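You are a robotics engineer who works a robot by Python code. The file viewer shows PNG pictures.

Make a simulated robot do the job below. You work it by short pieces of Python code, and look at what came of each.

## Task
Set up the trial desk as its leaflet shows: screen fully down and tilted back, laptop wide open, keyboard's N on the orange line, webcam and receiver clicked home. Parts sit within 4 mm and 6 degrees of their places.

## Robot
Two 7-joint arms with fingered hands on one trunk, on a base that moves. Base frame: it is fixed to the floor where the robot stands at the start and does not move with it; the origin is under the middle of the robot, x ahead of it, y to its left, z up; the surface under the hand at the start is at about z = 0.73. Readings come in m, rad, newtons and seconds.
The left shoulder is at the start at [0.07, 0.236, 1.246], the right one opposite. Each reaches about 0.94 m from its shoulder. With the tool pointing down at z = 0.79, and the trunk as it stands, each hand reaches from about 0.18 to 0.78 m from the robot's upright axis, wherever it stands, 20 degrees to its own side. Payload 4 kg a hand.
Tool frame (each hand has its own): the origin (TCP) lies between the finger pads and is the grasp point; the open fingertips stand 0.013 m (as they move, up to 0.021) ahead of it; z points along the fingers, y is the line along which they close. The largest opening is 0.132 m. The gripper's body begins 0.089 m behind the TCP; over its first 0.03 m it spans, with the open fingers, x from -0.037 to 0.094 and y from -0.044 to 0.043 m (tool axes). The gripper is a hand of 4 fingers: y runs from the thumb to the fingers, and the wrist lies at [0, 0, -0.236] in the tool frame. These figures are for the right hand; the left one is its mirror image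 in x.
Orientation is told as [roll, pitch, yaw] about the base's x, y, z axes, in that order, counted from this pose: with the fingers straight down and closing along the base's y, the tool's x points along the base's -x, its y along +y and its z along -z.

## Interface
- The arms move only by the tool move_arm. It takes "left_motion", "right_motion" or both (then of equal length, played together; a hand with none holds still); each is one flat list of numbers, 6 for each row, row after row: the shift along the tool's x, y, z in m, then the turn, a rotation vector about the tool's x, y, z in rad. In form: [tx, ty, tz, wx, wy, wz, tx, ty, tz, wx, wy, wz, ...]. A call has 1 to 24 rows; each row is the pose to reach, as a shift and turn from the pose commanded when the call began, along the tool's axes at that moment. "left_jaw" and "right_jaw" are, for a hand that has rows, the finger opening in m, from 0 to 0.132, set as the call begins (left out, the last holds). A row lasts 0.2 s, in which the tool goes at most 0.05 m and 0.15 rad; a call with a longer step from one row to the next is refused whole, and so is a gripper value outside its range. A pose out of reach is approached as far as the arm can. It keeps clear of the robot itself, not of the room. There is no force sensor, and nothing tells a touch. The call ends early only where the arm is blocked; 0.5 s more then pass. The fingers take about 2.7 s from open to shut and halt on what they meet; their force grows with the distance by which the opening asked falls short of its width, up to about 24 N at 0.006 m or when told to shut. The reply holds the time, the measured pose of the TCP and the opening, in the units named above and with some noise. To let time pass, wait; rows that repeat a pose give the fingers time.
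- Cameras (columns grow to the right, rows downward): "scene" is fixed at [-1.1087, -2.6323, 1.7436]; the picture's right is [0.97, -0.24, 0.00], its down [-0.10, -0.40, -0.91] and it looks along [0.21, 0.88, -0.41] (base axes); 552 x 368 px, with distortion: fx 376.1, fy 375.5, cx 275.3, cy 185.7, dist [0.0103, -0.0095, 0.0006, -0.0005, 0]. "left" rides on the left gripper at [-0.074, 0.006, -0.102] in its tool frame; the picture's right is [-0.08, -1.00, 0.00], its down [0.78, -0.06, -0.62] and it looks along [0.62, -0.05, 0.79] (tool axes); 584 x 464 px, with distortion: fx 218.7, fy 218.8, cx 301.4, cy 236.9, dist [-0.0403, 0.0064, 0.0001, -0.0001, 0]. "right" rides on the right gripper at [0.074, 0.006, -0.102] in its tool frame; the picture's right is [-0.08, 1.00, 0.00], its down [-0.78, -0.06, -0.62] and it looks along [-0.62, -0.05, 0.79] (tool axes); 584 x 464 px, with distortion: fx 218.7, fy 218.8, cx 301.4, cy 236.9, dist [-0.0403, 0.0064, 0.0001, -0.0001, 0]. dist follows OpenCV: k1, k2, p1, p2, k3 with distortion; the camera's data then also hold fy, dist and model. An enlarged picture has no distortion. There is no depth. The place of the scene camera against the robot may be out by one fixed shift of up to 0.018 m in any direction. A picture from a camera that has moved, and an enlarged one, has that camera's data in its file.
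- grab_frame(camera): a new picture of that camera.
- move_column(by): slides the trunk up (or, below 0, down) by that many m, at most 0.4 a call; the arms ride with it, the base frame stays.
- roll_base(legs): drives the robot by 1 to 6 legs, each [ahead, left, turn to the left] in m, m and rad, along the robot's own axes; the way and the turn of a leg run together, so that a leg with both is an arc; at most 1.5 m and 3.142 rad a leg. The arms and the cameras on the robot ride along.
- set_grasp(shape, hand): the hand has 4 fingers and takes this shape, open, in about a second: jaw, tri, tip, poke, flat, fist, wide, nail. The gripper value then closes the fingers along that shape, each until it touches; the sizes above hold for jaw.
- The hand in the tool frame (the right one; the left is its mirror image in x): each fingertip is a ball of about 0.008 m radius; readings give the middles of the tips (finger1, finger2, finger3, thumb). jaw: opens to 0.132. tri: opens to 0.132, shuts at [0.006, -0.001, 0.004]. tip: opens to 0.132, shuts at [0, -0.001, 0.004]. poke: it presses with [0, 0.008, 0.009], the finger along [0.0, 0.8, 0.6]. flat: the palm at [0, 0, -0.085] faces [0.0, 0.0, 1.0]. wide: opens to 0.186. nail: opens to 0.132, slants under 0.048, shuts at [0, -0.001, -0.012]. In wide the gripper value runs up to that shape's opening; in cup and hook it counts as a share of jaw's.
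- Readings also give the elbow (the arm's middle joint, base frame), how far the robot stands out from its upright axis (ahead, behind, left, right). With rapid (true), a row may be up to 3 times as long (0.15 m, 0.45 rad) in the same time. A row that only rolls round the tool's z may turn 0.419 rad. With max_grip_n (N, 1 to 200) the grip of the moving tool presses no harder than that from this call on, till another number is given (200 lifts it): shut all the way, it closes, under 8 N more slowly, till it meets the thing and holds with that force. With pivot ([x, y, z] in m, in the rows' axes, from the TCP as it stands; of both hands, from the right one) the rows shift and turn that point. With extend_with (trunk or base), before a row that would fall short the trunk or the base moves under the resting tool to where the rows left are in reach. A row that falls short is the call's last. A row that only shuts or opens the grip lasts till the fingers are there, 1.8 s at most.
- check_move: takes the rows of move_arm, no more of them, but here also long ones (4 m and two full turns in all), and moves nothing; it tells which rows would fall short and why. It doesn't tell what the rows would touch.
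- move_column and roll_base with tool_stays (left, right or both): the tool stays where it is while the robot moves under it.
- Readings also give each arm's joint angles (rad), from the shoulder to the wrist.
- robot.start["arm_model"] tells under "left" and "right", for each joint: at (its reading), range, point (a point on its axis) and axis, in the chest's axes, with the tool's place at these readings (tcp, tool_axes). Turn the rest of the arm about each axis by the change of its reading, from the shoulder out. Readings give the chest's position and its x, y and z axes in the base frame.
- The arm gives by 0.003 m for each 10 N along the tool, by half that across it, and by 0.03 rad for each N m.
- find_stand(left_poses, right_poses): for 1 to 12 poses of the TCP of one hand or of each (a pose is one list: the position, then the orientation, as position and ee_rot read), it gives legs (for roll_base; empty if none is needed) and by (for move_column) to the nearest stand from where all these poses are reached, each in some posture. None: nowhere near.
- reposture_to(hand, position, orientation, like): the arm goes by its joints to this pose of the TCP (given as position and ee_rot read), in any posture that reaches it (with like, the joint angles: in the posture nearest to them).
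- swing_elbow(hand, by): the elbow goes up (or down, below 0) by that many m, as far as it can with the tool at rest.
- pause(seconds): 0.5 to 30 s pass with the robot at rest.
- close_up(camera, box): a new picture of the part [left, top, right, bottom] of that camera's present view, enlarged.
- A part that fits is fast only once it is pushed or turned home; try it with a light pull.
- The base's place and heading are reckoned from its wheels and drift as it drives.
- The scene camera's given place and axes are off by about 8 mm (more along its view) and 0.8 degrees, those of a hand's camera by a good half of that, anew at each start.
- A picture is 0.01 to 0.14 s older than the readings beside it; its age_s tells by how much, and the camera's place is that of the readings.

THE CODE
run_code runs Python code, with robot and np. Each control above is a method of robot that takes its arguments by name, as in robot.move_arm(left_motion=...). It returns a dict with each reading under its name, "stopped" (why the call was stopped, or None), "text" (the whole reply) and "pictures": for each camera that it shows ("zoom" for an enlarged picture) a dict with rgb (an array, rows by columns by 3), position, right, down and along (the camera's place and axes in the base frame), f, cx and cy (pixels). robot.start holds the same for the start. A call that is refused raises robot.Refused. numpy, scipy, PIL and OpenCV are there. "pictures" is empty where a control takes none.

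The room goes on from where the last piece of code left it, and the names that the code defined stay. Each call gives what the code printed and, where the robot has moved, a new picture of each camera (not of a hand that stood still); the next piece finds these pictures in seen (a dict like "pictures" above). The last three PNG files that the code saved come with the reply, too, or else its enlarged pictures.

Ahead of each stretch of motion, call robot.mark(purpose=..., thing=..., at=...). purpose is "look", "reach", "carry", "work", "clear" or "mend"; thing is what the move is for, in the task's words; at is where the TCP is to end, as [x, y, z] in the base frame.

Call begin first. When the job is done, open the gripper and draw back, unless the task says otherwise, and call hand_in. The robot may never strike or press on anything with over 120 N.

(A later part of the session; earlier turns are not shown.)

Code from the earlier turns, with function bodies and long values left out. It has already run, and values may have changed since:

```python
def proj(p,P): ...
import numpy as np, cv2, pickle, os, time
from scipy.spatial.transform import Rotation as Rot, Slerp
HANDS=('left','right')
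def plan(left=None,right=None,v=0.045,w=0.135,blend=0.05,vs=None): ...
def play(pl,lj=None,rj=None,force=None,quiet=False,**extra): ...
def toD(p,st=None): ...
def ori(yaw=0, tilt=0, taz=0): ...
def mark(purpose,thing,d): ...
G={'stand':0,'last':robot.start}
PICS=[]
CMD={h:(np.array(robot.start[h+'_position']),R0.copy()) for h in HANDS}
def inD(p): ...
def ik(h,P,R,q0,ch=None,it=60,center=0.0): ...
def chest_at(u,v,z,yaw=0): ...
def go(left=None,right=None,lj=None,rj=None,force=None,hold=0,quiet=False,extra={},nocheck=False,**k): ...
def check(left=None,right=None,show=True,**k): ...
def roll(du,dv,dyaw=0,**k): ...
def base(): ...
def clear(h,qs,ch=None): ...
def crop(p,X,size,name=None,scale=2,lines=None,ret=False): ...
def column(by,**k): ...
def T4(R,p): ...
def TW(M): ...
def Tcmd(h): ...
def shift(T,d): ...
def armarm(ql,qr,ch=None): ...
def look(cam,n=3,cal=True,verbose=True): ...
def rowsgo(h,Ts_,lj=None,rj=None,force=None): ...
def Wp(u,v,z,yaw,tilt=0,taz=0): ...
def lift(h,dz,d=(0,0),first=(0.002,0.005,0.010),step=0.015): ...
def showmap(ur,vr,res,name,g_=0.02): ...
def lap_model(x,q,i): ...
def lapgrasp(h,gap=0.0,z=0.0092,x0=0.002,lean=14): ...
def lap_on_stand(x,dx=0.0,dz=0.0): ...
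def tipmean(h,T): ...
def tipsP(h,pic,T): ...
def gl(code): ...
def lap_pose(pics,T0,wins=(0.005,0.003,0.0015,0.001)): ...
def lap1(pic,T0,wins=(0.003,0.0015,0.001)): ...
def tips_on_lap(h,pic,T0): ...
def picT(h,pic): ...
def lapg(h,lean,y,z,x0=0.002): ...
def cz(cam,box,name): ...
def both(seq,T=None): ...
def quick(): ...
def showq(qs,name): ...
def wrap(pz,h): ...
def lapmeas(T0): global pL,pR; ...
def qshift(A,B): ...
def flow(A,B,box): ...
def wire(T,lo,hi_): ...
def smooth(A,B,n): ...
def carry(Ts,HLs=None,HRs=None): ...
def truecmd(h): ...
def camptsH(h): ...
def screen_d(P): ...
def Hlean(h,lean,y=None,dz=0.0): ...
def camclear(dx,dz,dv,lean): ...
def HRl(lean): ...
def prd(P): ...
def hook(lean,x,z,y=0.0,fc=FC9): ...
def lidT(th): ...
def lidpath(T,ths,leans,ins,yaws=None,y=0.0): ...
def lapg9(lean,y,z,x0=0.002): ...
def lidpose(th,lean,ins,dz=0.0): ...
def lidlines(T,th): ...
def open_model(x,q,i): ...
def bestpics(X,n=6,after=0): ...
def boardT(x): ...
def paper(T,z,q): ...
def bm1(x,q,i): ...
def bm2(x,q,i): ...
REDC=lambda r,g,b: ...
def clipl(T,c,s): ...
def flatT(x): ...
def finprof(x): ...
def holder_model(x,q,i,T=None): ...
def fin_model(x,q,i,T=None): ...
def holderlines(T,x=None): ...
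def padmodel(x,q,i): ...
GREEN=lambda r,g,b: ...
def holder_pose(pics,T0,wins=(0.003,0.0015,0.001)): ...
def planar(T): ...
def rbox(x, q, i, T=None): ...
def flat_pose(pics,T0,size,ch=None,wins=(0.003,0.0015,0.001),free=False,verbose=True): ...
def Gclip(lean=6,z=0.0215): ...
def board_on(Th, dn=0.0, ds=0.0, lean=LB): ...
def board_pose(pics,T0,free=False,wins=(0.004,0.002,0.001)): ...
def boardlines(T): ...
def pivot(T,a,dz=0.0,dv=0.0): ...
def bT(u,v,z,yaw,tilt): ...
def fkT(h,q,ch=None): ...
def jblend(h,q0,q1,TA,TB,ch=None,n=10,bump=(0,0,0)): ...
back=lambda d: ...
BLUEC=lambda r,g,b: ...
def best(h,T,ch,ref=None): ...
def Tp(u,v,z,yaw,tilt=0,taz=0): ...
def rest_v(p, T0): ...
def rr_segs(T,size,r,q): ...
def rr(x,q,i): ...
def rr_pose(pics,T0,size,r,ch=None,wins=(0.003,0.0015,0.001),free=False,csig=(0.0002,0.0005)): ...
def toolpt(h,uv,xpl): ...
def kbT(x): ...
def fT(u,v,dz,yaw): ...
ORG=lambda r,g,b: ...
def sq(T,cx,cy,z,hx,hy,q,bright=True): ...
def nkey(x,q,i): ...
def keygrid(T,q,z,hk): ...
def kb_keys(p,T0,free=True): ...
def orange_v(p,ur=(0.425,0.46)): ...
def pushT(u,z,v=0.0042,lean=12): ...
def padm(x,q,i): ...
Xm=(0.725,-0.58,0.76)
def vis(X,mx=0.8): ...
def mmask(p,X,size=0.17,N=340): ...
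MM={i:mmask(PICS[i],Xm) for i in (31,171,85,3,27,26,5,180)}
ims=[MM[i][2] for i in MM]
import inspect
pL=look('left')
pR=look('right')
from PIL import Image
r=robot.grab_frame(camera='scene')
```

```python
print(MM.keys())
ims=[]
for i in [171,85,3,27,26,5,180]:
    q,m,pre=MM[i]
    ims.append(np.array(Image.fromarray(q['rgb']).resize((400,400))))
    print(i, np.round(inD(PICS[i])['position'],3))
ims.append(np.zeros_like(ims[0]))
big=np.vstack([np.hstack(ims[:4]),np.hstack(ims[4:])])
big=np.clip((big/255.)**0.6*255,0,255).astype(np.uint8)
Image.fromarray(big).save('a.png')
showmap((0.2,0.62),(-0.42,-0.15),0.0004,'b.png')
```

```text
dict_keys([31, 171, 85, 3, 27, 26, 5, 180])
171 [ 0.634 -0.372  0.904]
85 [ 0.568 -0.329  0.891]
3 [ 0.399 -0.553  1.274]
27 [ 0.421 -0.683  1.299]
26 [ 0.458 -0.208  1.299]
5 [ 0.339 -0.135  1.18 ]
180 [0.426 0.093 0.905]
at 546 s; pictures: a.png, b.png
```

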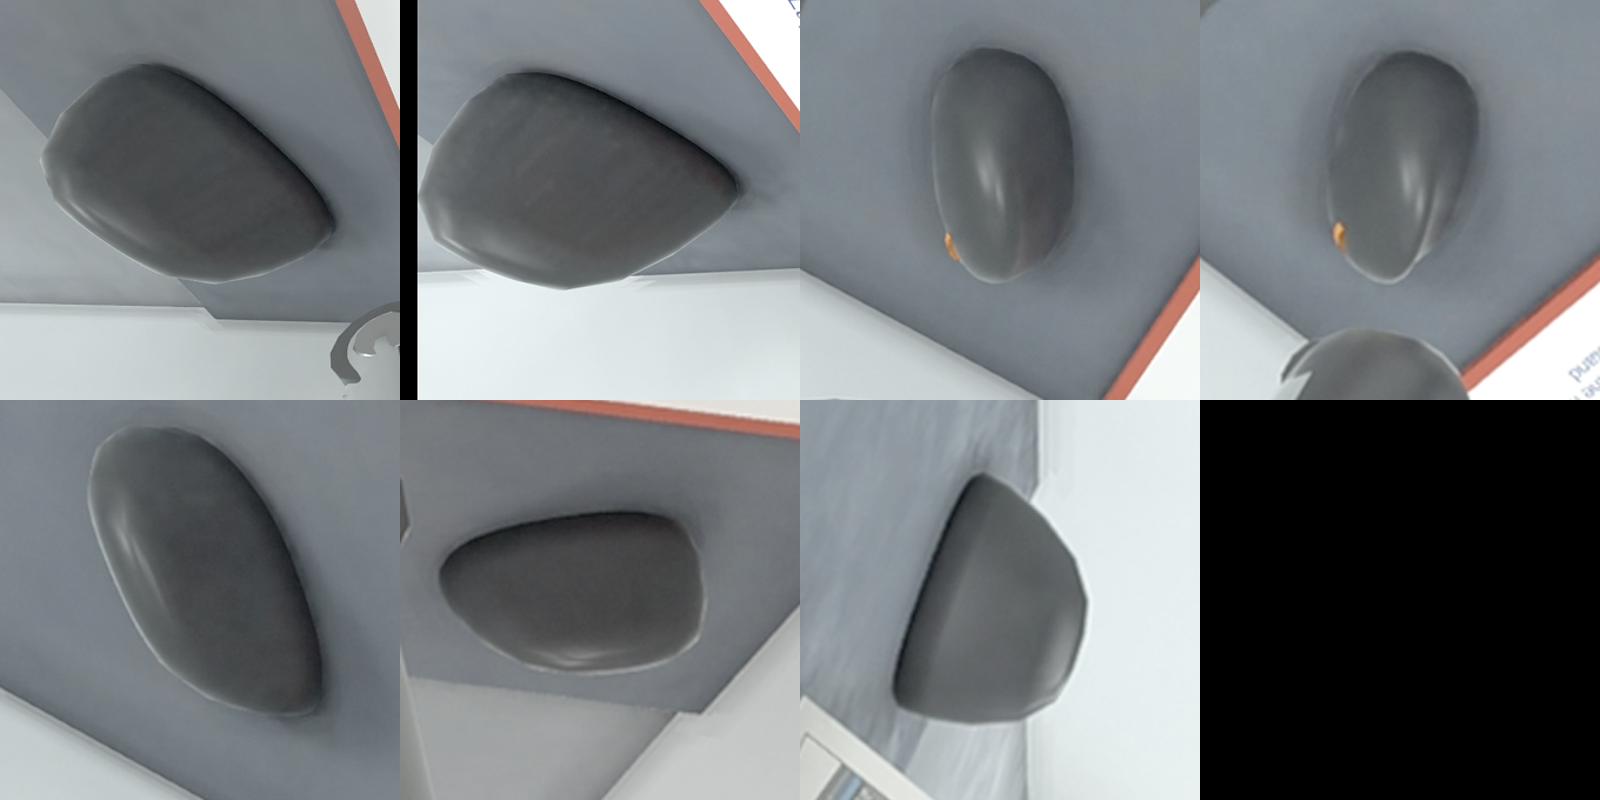

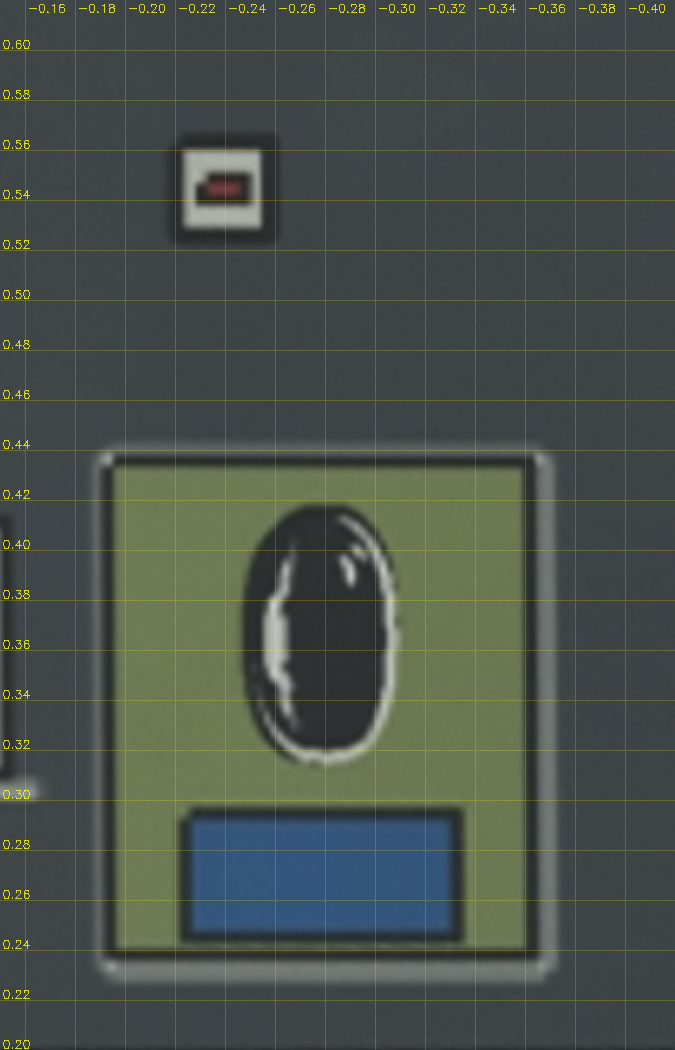

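```python
def carve(ids,c=(0.725,-0.58),res=0.001,dil=1):
    us=np.arange(c[0]-0.08,c[0]+0.08,res); vs=np.arange(c[1]-0.07,c[1]+0.07,res); zs=np.arange(0.7315,0.83,0.002)
    U_,V_,Z_=np.meshgrid(us,vs,zs,indexing='ij'); P=np.stack([U_,V_,Z_],-1).reshape(-1,3); ok=np.ones(len(P),bool)
    for i in ids:
        o,m,_=MM[i]; m=cv2.dilate(m,np.ones((2*dil+1,2*dil+1),np.uint8)) if dil else m
        uv=np.round(proj(o,P)).astype(int); n=m.shape[0]
        ins=(uv>=0).all(1)&(uv<n).all(1); k=np.zeros(len(P),bool); k[ins]=m[uv[ins,1],uv[ins,0]]>0
        ok&=k
    return us,vs,zs,ok.reshape(U_.shape)
us,vs,zs,V3=carve([171,3,27,26,5,180],dil=2)
import matplotlib
matplotlib.use('Agg'); import matplotlib.pyplot as plt
fig,ax=plt.subplots(figsize=(9,9))
for k in range(0,len(zs),4):
    if V3[:,:,k].any():
        cs=ax.contour(vs,us,V3[:,:,k].astype(float),[0.5],colors=[plt.cm.jet(k/len(zs))]); 
        pts=np.argwhere(V3[:,:,k]).astype(np.float32); rect=cv2.minAreaRect(pts); print('z %.3f'%(zs[k]-0.7305), 'c',np.round([us[0]+rect[0][0]*0.001,vs[0]+rect[0][1]*0.001],4),'size',np.round(rect[1],1),'ang %.1f'%rect[2])
ax.set_aspect('equal'); ax.invert_xaxis(); ax.grid(); fig.savefig('a.png')
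```

```text
Traceback (most recent call last):
  File "code281", line 12, in <module>
    import matplotlib
ModuleNotFoundError: No module named 'matplotlib'
at 546 s; pictures: none, as the robot has not moved
```

```python
def showcarve(us,vs,zs,V3,name,stepk=4):
    s=6; im=np.full((len(us)*s,len(vs)*s,3),255,np.uint8)
    for u in np.arange(0.1,0.9,0.01):
        y=int((us[-1]-u)/0.001*s+s/2)
        if 0<=y<im.shape[0]: cv2.line(im,(0,y),(im.shape[1],y),(220,220,220),1); cv2.putText(im,'%.2f'%u,(2,y-2),0,0.4,(0,0,0),1)
    for v in np.arange(-0.7,0.7,0.01):
        x=int((vs[-1]-v)/0.001*s+s/2)
        if 0<=x<im.shape[1]: cv2.line(im,(x,0),(x,im.shape[0]),(220,220,220),1); cv2.putText(im,'%.2f'%v,(x-20,12),0,0.4,(0,0,0),1)
    for k in range(0,len(zs),stepk):
        if V3[:,:,k].any():
            m=cv2.resize(V3[::-1,::-1,k].astype(np.uint8),None,fx=s,fy=s,interpolation=cv2.INTER_NEAREST); col=tuple(int(x) for x in cv2.applyColorMap(np.uint8([[255*k/len(zs)]]),cv2.COLORMAP_JET)[0,0][::-1])
            cv2.drawContours(im,cv2.findContours(m,cv2.RETR_EXTERNAL,cv2.CHAIN_APPROX_NONE)[0],-1,col,2)
            pts=np.argwhere(V3[:,:,k]).astype(np.float32); rect=cv2.minAreaRect(pts); print('z %.3f'%(zs[k]-0.7305), 'c',np.round([us[0]+rect[0][0]*0.001,vs[0]+rect[0][1]*0.001],4),'size',np.round(rect[1],1),'ang %.1f'%rect[2])
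    Image.fromarray(im).save(name)
showcarve(us,vs,zs,V3,'a.png')
```

```text
z 0.001 c [ 0.7236 -0.5872] size [100.9  59.3] ang 24.2
z 0.009 c [ 0.7227 -0.5871] size [100.   58.6] ang 22.4
z 0.017 c [ 0.7222 -0.5861] size [96.  56.5] ang 21.8
z 0.025 c [ 0.7215 -0.5851] size [91.5 53.7] ang 21.8
z 0.033 c [ 0.7207 -0.5838] size [85.2 51.2] ang 23.2
z 0.041 c [ 0.7197 -0.5817] size [78.5 46.2] ang 23.2
z 0.049 c [ 0.7176 -0.5787] size [70.2 39.2] ang 22.6
z 0.057 c [ 0.7152 -0.5761] size [60.2 31.6] ang 21.8
z 0.065 c [ 0.7129 -0.5738] size [39.4 20. ] ang 11.3
at 546 s; pictures: a.png
```

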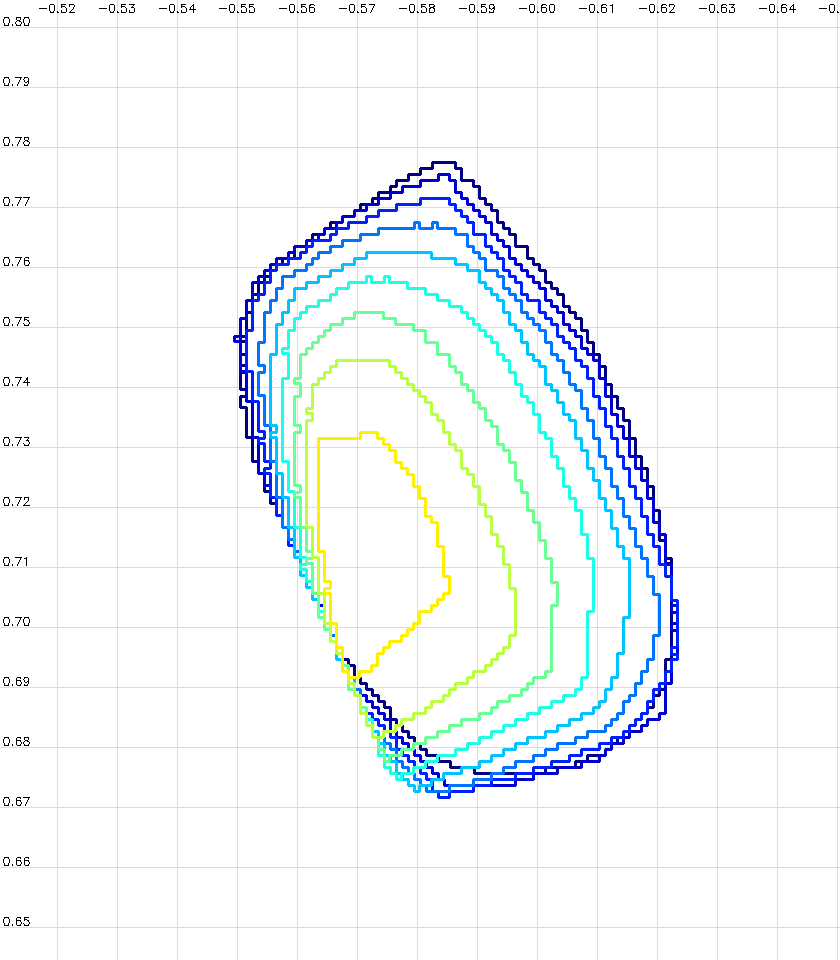

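```python
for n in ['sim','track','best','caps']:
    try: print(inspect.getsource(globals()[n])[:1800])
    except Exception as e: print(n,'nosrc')
print(np.round(ori(0,10,0),3)); print(np.round(ori(0,10,90),3)); print(np.round(ori(90,10,0),3))
print(chest_at(0.045,-0.28,1.25))
```

```text
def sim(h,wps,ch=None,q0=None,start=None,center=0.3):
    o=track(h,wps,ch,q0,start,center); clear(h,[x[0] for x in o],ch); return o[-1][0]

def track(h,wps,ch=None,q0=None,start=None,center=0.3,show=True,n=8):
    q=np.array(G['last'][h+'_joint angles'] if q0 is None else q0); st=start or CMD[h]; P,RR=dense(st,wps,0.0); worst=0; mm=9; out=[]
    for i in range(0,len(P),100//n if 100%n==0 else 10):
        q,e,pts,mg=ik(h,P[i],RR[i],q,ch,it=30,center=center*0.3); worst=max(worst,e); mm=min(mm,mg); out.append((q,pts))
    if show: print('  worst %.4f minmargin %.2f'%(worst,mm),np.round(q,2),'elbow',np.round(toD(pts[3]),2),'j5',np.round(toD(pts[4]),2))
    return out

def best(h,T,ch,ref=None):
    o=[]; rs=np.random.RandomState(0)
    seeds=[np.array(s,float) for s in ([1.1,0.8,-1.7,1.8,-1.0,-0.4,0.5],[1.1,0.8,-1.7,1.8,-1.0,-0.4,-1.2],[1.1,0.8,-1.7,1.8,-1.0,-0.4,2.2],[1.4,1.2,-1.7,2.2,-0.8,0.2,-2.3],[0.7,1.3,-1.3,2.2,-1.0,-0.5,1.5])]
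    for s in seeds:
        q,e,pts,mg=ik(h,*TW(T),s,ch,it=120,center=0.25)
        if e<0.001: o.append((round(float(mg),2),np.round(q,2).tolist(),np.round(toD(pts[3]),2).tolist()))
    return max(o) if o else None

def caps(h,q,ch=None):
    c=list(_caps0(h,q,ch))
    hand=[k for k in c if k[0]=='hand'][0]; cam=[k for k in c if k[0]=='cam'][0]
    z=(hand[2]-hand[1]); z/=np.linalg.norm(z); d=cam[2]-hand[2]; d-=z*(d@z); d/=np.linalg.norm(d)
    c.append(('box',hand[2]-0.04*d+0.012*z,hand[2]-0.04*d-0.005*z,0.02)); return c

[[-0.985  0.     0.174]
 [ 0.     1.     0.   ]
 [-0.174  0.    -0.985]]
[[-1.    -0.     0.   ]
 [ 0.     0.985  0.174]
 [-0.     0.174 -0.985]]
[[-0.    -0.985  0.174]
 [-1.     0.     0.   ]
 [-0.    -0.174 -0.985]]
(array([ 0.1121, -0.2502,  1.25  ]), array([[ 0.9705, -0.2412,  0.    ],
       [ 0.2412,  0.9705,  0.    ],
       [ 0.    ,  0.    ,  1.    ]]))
at 546 s; pictures: none, as the robot has not moved
```

```python
for bv in (-0.22,-0.28):
  for cz_ in (1.295,1.24,1.2):
    ch=chest_at(0.045,bv,cz_)
    for yaw in (22,202):
      for tilt,taz in ((8,-68),(11,-23),(17,-6)):
        T=Tp(0.722,-0.587,0.748,yaw,tilt,taz); b=best('right',T,ch)
        print(bv,cz_,yaw,tilt,b,end=' ')
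        if b: clear('right',[np.array(b[1])],ch)
        else: print()
```

```text
(h, qs, ch=None)
-0.22 1.295 22 8 (0.12, [1.26, 0.18, -2.45, 0.32, -0.86, 0.55, 0.16], [0.43, -0.5, 1.17])   clearance {'leaflet': (0.028, 'cam'), 'wall': (0.06, 'box'), 'desk': (0.096, 'cam')}
-0.22 1.295 22 11 (0.49, [1.19, 0.47, -1.68, 0.63, -0.98, -0.09, -0.2], [0.41, -0.58, 1.17])   clearance {'leaflet': (0.021, 'hand'), 'wall': (0.075, 'box'), 'desk': (0.084, 'cam')}
-0.22 1.295 22 17 (0.62, [1.14, 0.63, -1.61, 0.9, -0.85, -0.19, -0.17], [0.38, -0.64, 1.17])   clearance {'leaflet': (-0.004, 'hand'), 'wall': (0.089, 'box'), 'desk': (0.073, 'cam')}
-0.22 1.295 202 8 (0.44, [0.88, 0.29, -0.28, 0.47, -0.75, -1.16, 1.87], [0.39, -0.55, 1.11])   clearance {'leaflet': (-0.0, 'fore'), 'wall': (0.025, 'cam'), 'desk': (0.096, 'hand')}
-0.22 1.295 202 11 (0.52, [0.81, 0.4, -0.42, 0.66, -0.95, -0.96, 2.16], [0.37, -0.58, 1.09])   clearance {'leaflet': (-0.01, 'fore'), 'wall': (0.037, 'cam'), 'desk': (0.097, 'hand')}
-0.22 1.295 202 17 (0.57, [0.66, 0.45, -0.33, 0.88, -0.9, -0.92, 2.14], [0.33, -0.6, 1.06])   clearance {'leaflet': (-0.029, 'wrist'), 'wall': (0.05, 'cam'), 'desk': (0.095, 'hand')}
-0.22 1.24 22 8 (0.27, [1.31, 0.32, -1.76, 0.4, -1.2, 0.01, -0.25], [0.44, -0.54, 1.15])   clearance {'leaflet': (0.029, 'cam'), 'wall': (0.058, 'box'), 'desk': (0.099, 'cam')}
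-0.22 1.24 22 11 (0.4, [1.3, 0.57, -1.7, 0.85, -1.07, -0.12, -0.1], [0.41, -0.62, 1.15])   clearance {'leaflet': (0.024, 'hand'), 'wall': (0.073, 'box'), 'desk': (0.087, 'cam')}
-0.22 1.24 22 17 (0.52, [1.24, 0.71, -1.62, 1.06, -0.95, -0.21, -0.09], [0.38, -0.66, 1.15])   clearance {'leaflet': (-0.003, 'hand'), 'wall': (0.089, 'box'), 'desk': (0.074, 'cam')}
-0.22 1.24 202 8 (0.44, [0.89, 0.32, -0.19, 0.61, -1.02, -1.3, 2.09], [0.39, -0.56, 1.06])   clearance {'leaflet': (-0.015, 'fore'), 'wall': (0.023, 'cam'), 'desk': (0.097, 'hand')}
-0.22 1.24 202 11 (0.45, [0.72, 0.33, -0.05, 0.88, -1.01, -1.3, 2.04], [0.35, -0.57, 1.01])   clearance {'leaflet': (-0.037, 'fore'), 'wall': (0.036, 'cam'), 'desk': (0.098, 'hand')}
-0.22 1.24 202 17 (0.47, [0.6, 0.35, 0.0, 1.04, -0.99, -1.21, 2.03], [0.32, -0.58, 0.99])   clearance {'leaflet': (-0.042, 'fore'), 'wall': (0.051, 'cam'), 'desk': (0.092, 'hand')}
-0.22 1.2 22 8 (0.24, [1.41, 0.41, -1.86, 0.64, -1.23, 0.05, -0.11], [0.44, -0.57, 1.14])   clearance {'leaflet': (0.027, 'cam'), 'wall': (0.06, 'box'), 'desk': (0.094, 'cam')}
-0.22 1.2 22 11 (0.34, [1.38, 0.62, -1.73, 0.95, -1.13, -0.1, -0.04], [0.41, -0.63, 1.14])   clearance {'leaflet': (0.021, 'hand'), 'wall': (0.076, 'box'), 'desk': (0.085, 'cam')}
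-0.22 1.2 22 17 (0.45, [1.32, 0.75, -1.64, 1.14, -1.02, -0.2, -0.03], [0.38, -0.67, 1.13])   clearance {'leaflet': (-0.004, 'hand'), 'wall': (0.089, 'box'), 'desk': (0.073, 'cam')}
-0.22 1.2 202 8 (0.41, [0.85, 0.27, 0.04, 0.76, -1.06, -1.54, 2.03], [0.38, -0.55, 1.0])   clearance {'leaflet': (-0.028, 'fore'), 'wall': (0.023, 'cam'), 'desk': (0.099, 'hand')}
-0.22 1.2 202 11 (0.41, [0.71, 0.25, 0.15, 0.98, -1.06, -1.5, 1.97], [0.35, -0.55, 0.97])   clearance {'leaflet': (-0.04, 'fore'), 'wall': (0.037, 'cam'), 'desk': (0.095, 'hand')}
-0.22 1.2 202 17 (0.43, [0.6, 0.25, 0.21, 1.14, -1.04, -1.41, 1.94], [0.33, -0.55, 0.94])   clearance {'leaflet': (-0.04, 'fore'), 'wall': (0.052, 'cam'), 'desk': (0.092, 'hand')}
-0.28 1.295 22 8 (0.34, [0.98, 0.24, -0.57, 0.37, -0.94, -1.0, -0.92], [0.41, -0.58, 1.13])   clearance {'leaflet': (0.01, 'fore'), 'wall': (0.062, 'box'), 'desk': (0.094, 'hand')}
-0.28 1.295 22 11 (0.46, [1.2, 0.41, -1.67, 0.71, -1.0, -0.16, -0.09], [0.42, -0.63, 1.17])   clearance {'leaflet': (0.027, 'hand'), 'wall': (0.071, 'box'), 'desk': (0.088, 'cam')}
-0.28 1.295 22 17 (0.59, [1.15, 0.56, -1.61, 0.96, -0.87, -0.27, -0.07], [0.39, -0.68, 1.17])   clearance {'leaflet': (0.001, 'hand'), 'wall': (0.085, 'box'), 'desk': (0.077, 'cam')}
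-0.28 1.295 202 8 (0.46, [0.9, 0.24, -0.39, 0.49, -0.85, -1.15, 2.08], [0.4, -0.59, 1.11])   clearance {'leaflet': (-0.001, 'fore'), 'wall': (0.023, 'cam'), 'desk': (0.099, 'hand')}
-0.28 1.295 202 11 (0.58, [0.73, 0.3, -0.31, 0.78, -0.88, -1.12, 2.13], [0.36, -0.61, 1.07])   clearance {'leaflet': (-0.024, 'fore'), 'wall': (0.037, 'cam'), 'desk': (0.096, 'hand')}
-0.28 1.295 202 17 (0.63, [0.61, 0.35, -0.28, 0.97, -0.84, -1.05, 2.13], [0.32, -0.63, 1.04])   clearance {'leaflet': (-0.037, 'wrist'), 'wall': (0.049, 'cam'), 'desk': (0.096, 'hand')}
-0.28 1.24 22 8 (0.27, [1.34, 0.28, -1.83, 0.55, -1.2, 0.02, -0.06], [0.44, -0.58, 1.15])   clearance {'leaflet': (0.026, 'cam'), 'wall': (0.058, 'box'), 'desk': (0.1, 'cam')}
-0.28 1.24 22 11 (0.37, [1.31, 0.5, -1.71, 0.91, -1.09, -0.16, 0.02], [0.42, -0.66, 1.15])   clearance {'leaflet': (0.025, 'hand'), 'wall': (0.073, 'box'), 'desk': (0.088, 'cam')}
-0.28 1.24 22 17 (0.49, [1.25, 0.63, -1.63, 1.11, -0.97, -0.27, 0.03], [0.39, -0.7, 1.15])   clearance {'leaflet': (0.0, 'hand'), 'wall': (0.086, 'box'), 'desk': (0.075, 'cam')}
-0.28 1.24 202 8 (0.47, [0.84, 0.22, -0.14, 0.72, -0.99, -1.42, 2.12], [0.38, -0.59, 1.04])   clearance {'leaflet': (-0.023, 'fore'), 'wall': (0.02, 'cam'), 'desk': (0.102, 'hand')}
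-0.28 1.24 202 11 (0.49, [0.68, 0.23, -0.05, 0.96, -0.97, -1.39, 2.07], [0.35, -0.6, 1.0])   clearance {'leaflet': (-0.043, 'fore'), 'wall': (0.038, 'cam'), 'desk': (0.095, 'hand')}
-0.28 1.24 202 17 (0.52, [0.57, 0.26, -0.03, 1.12, -0.95, -1.29, 2.07], [0.32, -0.61, 0.98])   clearance {'leaflet': (-0.044, 'upper'), 'wall': (0.052, 'cam'), 'desk': (0.091, 'hand')}
-0.28 1.2 22 8 (0.22, [1.43, 0.35, -1.87, 0.71, -1.24, 0.03, 0.02], [0.44, -0.61, 1.14])   clearance {'leaflet': (0.03, 'cam'), 'wall': (0.057, 'box'), 'desk': (0.099, 'cam')}
-0.28 1.2 22 11 (0.32, [1.4, 0.54, -1.75, 1.01, -1.14, -0.13, 0.09], [0.42, -0.67, 1.14])   clearance {'leaflet': (0.025, 'hand'), 'wall': (0.072, 'box'), 'desk': (0.088, 'cam')}
-0.28 1.2 22 17 (0.43, [1.33, 0.67, -1.66, 1.2, -1.04, -0.26, 0.09], [0.39, -0.71, 1.13])   clearance {'leaflet': (-0.004, 'hand'), 'wall': (0.09, 'box'), 'desk': (0.072, 'cam')}
-0.28 1.2 202 8 (0.39, [0.82, 0.17, 0.04, 0.84, -1.05, -1.61, 2.09], [0.38, -0.58, 0.99])   clearance {'leaflet': (-0.033, 'fore'), 'wall': (0.021, 'cam'), 'desk': (0.102, 'hand')}
-0.28 1.2 202 11 (0.43, [0.69, 0.16, 0.12, 1.05, -1.04, -1.56, 2.04], [0.35, -0.58, 0.96])   clearance {'leaflet': (-0.045, 'fore'), 'wall': (0.035, 'cam'), 'desk': (0.099, 'hand')}
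-0.28 1.2 202 17 (0.46, [0.58, 0.17, 0.14, 1.21, -1.01, -1.46, 2.01], [0.33, -0.58, 0.93])   clearance {'leaflet': (-0.042, 'wrist'), 'wall': (0.051, 'cam'), 'desk': (0.094, 'hand')}
at 546 s; pictures: none, as the robot has not moved
```

```python
def flow(Ts,n=None,v=0.045,w=0.135,ease=(2.5,2.5),rnd=0.03):
    """rows along the poses Ts (first = start), corners rounded, eased at both ends"""
    ds=[max(np.linalg.norm(B[:3,3]-A[:3,3])/v,np.linalg.norm(Rot.from_matrix(A[:3,:3].T@B[:3,:3]).as_rotvec())/w,1e-6) for A,B in zip(Ts[:-1],Ts[1:])]
    s=np.r_[0,np.cumsum(ds)]; L=s[-1]; sl=Slerp(s,Rot.from_matrix([T[:3,:3] for T in Ts])); Pp=np.array([T[:3,3] for T in Ts])
    a,b=ease; n0=int(np.ceil(L+(a+b)/2)); n=max(n or 0,n0)
    t=np.linspace(0,n,n*50+1); sp=np.minimum(1,np.minimum(t/a if a else 1,(n-t)/b if b else 1)); c=np.r_[0,np.cumsum((sp[1:]+sp[:-1])/2)]; c=c/c[-1]*L; ss=c[50::50]
    def pos(x): return np.array([np.interp(x,s,Pp[:,k]) for k in range(3)]).T
    out=[]
    for x in ss:
        hw=min(rnd/v,x,L-x); out.append(T4(sl(min(x,L)).as_matrix(),pos(np.linspace(x-hw,x+hw,11)).mean(0)))
    return out
def both(rl=None,rr=None,**k):
    pl={}
    n=max(len(rl or []),len(rr or []))
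    if rl: pl['left']=[TW(T) for T in list(rl)+[rl[-1]]*(n-len(rl))]
    if rr: pl['right']=[TW(T) for T in list(rr)+[rr[-1]]*(n-len(rr))]
    return play(pl,**k)
def simr(h,rows,ch=None,q0=None,start=None):
    q=np.array(G['last'][h+'_joint angles'] if q0 is None else q0); qs=[]; worst=0; mm=9
    for T in rows:
        q,e,pts,mg=ik(h,*TW(T),q,ch,it=40,center=0.09); worst=max(worst,e); mm=min(mm,mg); qs.append(q)
    print(h,'rows',len(rows),'worst %.4f margin %.2f'%(worst,mm),np.round(q,2),'elbow',np.round(toD(pts[3]),2)); clear(h,qs,ch); return qs
l1=lift('left',0.010,first=(0.002,0.005,0.010)); r1=lift('right',0.010,first=(0.002,0.005,0.010))
rl=l1+flow([l1[-1],shift(l1[-1],(-0.02,0,0.035)),Tp(0.30,0.24,0.84,90)],n=14,ease=(1.5,2.5))
rr=r1+flow([r1[-1],shift(r1[-1],(0.01,0.005,0.04)),Tp(0.47,-0.07,0.94,5)],n=14,ease=(1.5,2.5))
ql=simr('left',rl); qr=simr('right',rr)
print(min(armarm(a,b) for a,b in zip(ql,qr)))
ch=chest_at(0.048,-0.28,1.295)
A=Tp(0.336,-0.103,0.84,90)
q2=simr('left',flow([A,Tp(0.267,-0.2815,0.77,90),Tp(0.267,-0.2815,0.748,90)]),ch,ql[-1])
q3=simr('left',flow([Tp(0.267,-0.2815,0.748,90),Tp(0.267,-0.2815,0.79,90),Tp(0.522,-0.367,0.79,90),Tp(0.522,-0.367,0.744,90)]),ch,q2[-1])
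q4=simr('left',flow([Tp(0.522,-0.367,0.744,90),Tp(0.5,-0.35,0.80,90),Tp(0.364,-0.1,0.81,90),Tp(0.364,0.2423,0.79,90),Tp(0.364,0.2423,0.744,90)]),ch,q3[-1])
B=Tp(0.506,-0.413,0.94,5); TM=Tp(0.722,-0.587,0.748,22,10,-30)
q5=simr('right',flow([B,shift(TM,(-0.02,0.10,0.12)),shift(TM,(0,0.01,0.075)),TM]),ch,qr[-1])
print([armarm(q3[-1],q,ch) for q in q5[::3]]); print(armarm(q2[-1],qr[-1],ch))
```

```text
left rows 17 worst 0.0000 margin 0.14 [ 1.43  0.71 -2.04  2.38 -1.24 -0.47  0.05] elbow [0.36 0.5  1.24]
  clearance {'laptop': (0.063, 'hand'), 'stand': (0.064, 'hand'), 'desk': (0.098, 'hand')}
right rows 18 worst 0.0000 margin 0.18 [ 1.8   0.52 -2.01  1.98 -1.2   0.06  1.34] elbow [ 0.39 -0.32  1.35]
  clearance {'desk': (0.096, 'hand')}
(0.249, 'fore', 'hand')
left rows 8 worst 0.0000 margin 0.16 [ 1.16  0.03 -2.09  1.98 -1.23 -0.58  0.38] elbow [ 0.43 -0.06  1.14]
  clearance {'desk': (0.099, 'hand')}
left rows 11 worst 0.0000 margin 0.23 [ 1.18 -0.14 -1.82  1.02 -1.21 -0.23 -0.41] elbow [ 0.43 -0.12  1.16]
  clearance {'leaflet': (0.102, 'box'), 'numpad': (0.074, 'hand'), 'desk': (0.095, 'hand')}
left rows 19 worst 0.0000 margin 0.22 [ 0.6   1.46 -1.34  1.72 -0.86 -0.19 -1.4 ] elbow [0.16 0.3  1.24]
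  clearance {'leaflet': (0.108, 'box'), 'laptop': (0.106, 'hand'), 'numpad': (0.082, 'hand'), 'board': (0.119, 'cam'), 'stand': (0.111, 'hand'), 'desk': (0.095, 'hand')}
right rows 12 worst 0.0000 margin 0.26 [ 1.17  0.39 -1.59  0.65 -1.05 -0.21 -0.15] elbow [ 0.42 -0.62  1.17]
  clearance {'leaflet': (-0.004, 'cam'), 'wall': (0.07, 'box'), 'desk': (0.089, 'cam')}
[(-0.029, 'fore', 'hand'), (0.012, 'fore', 'hand'), (0.095, 'fore', 'hand'), (0.154, 'fore', 'fore')]
(0.101, 'fore', 'cam')
at 546 s; pictures: none, as the robot has not moved
```

```python
mark('carry','short rest',(0.267,-0.2815,0.748))
r=both(rl,rr,rj=0.10)
pL=look('left'); pR=look('right')
Image.fromarray(pL['rgb']).resize((1176,934)).save('a.png'); Image.fromarray(pR['rgb']).resize((1176,934)).save('b.png')
```

```text
left t=549.8 desk=[0.2997 0.2388 0.8405] err_mm=[ 0.  -1.3  0.5] err_mrad=[ 1. -2. -1.] grip=0.0450 j=[ 1.44  0.69 -2.06  2.39 -1.24 -0.48  0.08] elbow=[0.36 0.5  1.24]
right t=549.8 desk=[ 0.4689 -0.0677  0.94  ] err_mm=[-1.6  2.   0. ] err_mrad=[ 1.  4. -3.] grip=0.0990 j=[ 1.78  0.54 -1.96  2.   -1.24  0.04  1.35] elbow=[ 0.39 -0.32  1.35]
pic 204 left n 44 ['holdv1', 'kb', 'numu1', 'numv0', 'numv1', 'orange', 'padu0', 'standu0', 'standv0'] e [-0.2 -0.9  0.1  1.2  1.   0.1] stand [243.7   0.8  10.6] z 0.7311
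pic 205 right n 30 ['holdu0', 'holdv0', 'numu1', 'numv0', 'orange', 'standu0', 'standv0'] e [ 0.3  0.6  0.6 -0.3  0.  -0.1] stand [243.7   0.8  10.6] z 0.7311
at 550 s; pictures: scene, right, left, z.png, a.png, b.png
```

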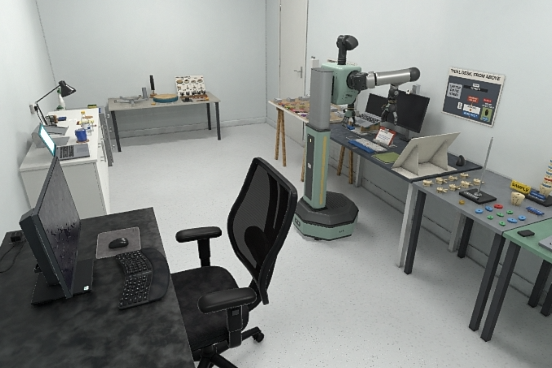

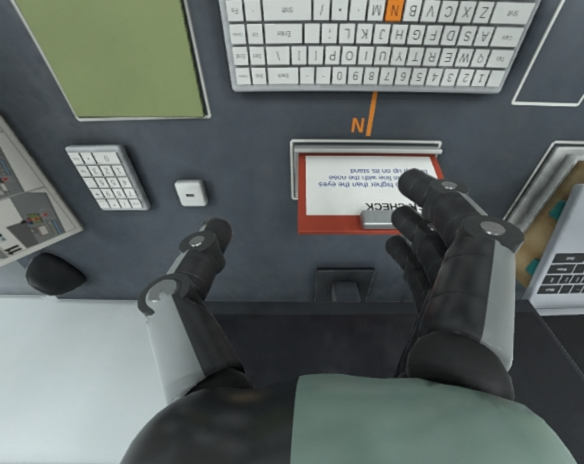

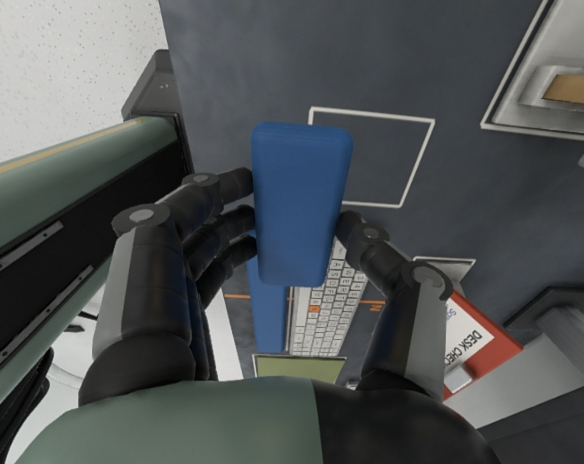

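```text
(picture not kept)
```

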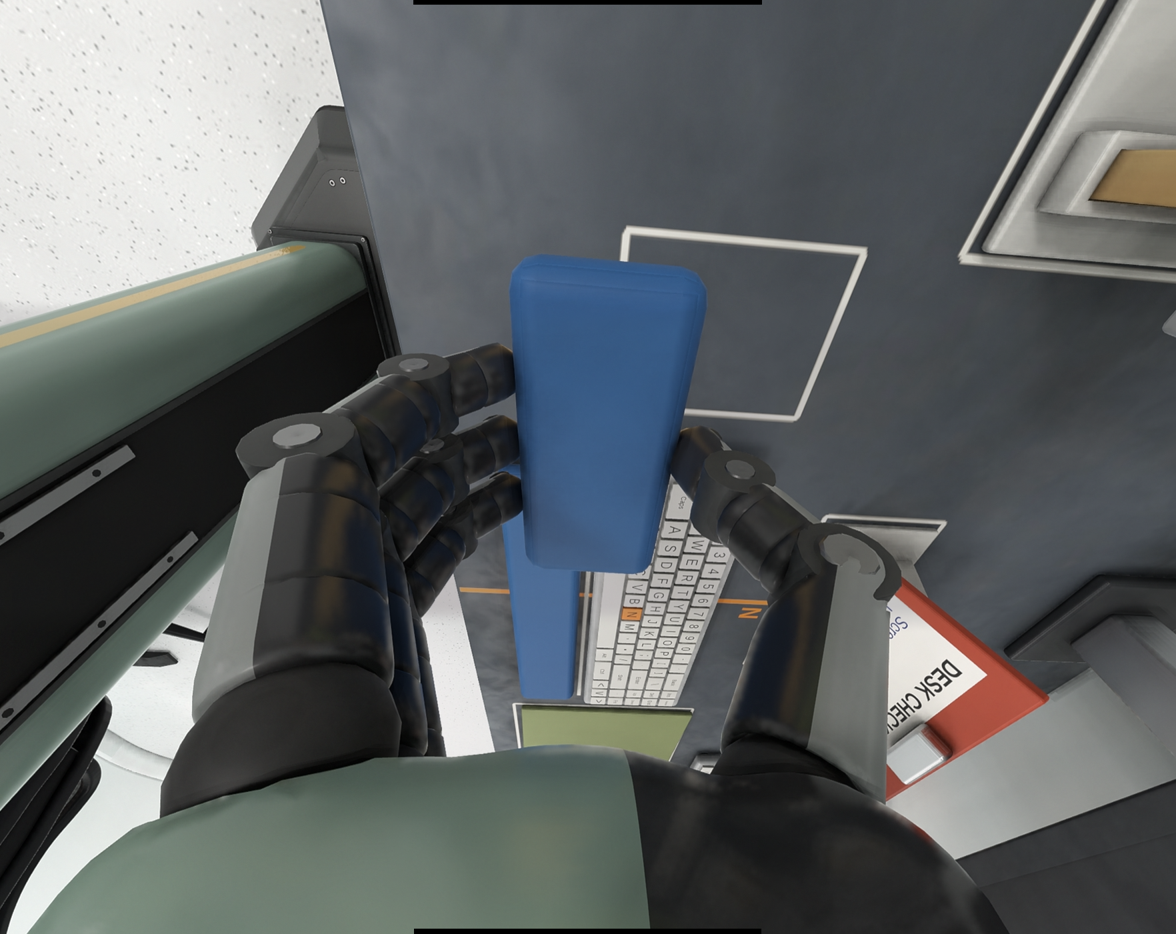

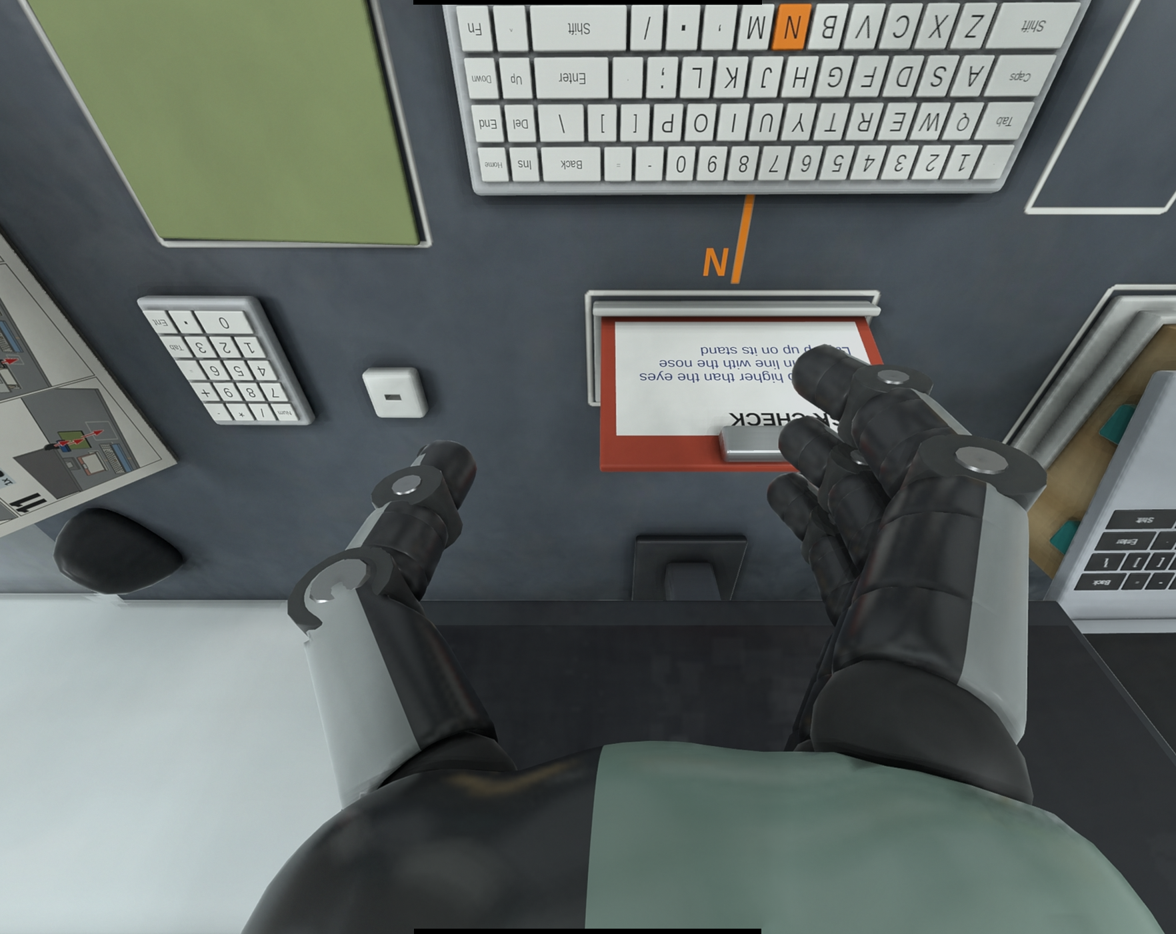

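```python
b0=base()[0]
r=roll(0.046-b0[0],-0.28-b0[1])
for h in HANDS: CMD[h]=truecmd(h)
pL=look('left'); pR=look('right')
print(base(), r['stopped'])
for h in HANDS: print(h,np.round(Tcmd(h)[:3,3],4))
Image.fromarray(pL['rgb']).resize((1176,934)).save('a.png'); Image.fromarray(pR['rgb']).save('b.png')
```

```text
left t=552.1 desk=[ 0.3319 -0.0966  0.8406] err_mm=[0. 0. 0.] err_mrad=[0. 0. 0.] grip=0.0448 j=[ 1.44  0.69 -2.05  2.39 -1.24 -0.48  0.08] elbow=[0.4  0.16 1.24]
right t=552.1 desk=[ 0.5015 -0.404   0.9397] err_mm=[0. 0. 0.] err_mrad=[0. 0. 0.] grip=0.0990 j=[ 1.78  0.54 -1.96  2.   -1.24  0.04  1.35] elbow=[ 0.42 -0.66  1.35]
base [ 0.0437 -0.2745  0.    ] -0.03804236964535661
pic 206 left n 10 ['holdu0', 'orange', 'padu0'] e [-0.  -0.  -0.   0.  -0.   0.1] stand [245.8  -0.4  10.3] z 0.7311
pic 207 right n 8 ['holdu0', 'holdv0', 'padv0'] e [-0.3 -0.  -0.4  0.2  0.2 -0.3] stand [246.4  -0.6   9.8] z 0.7311
(array([ 0.0445, -0.2741]), np.float64(-0.19429534389667422)) None
left [ 0.3331 -0.0996  0.8403]
right [ 0.5023 -0.4075  0.9406]
at 552 s; pictures: scene, right, left, z.png, a.png, b.png
```

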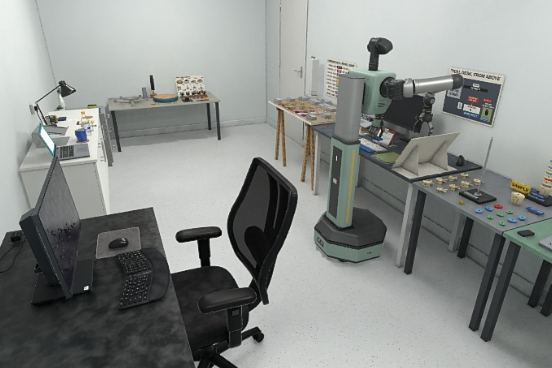

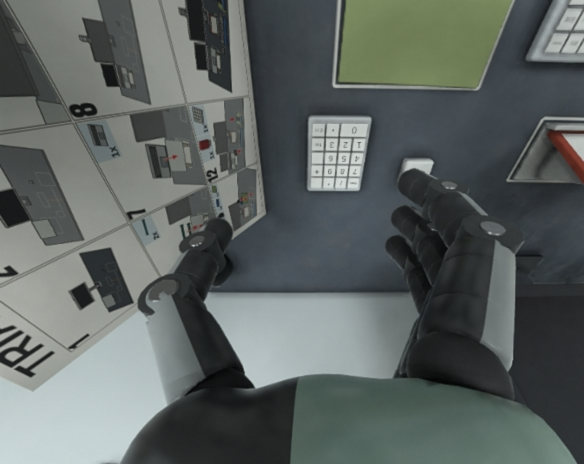

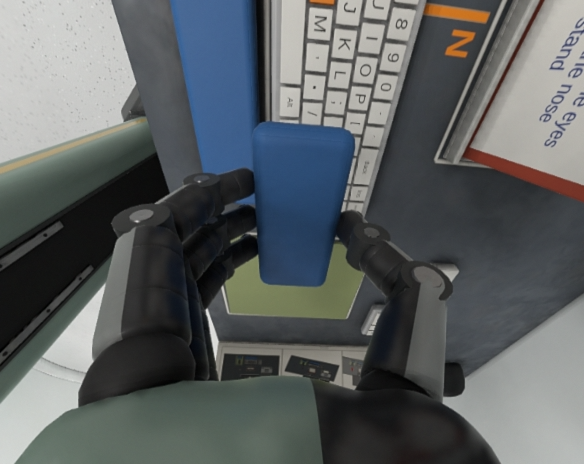

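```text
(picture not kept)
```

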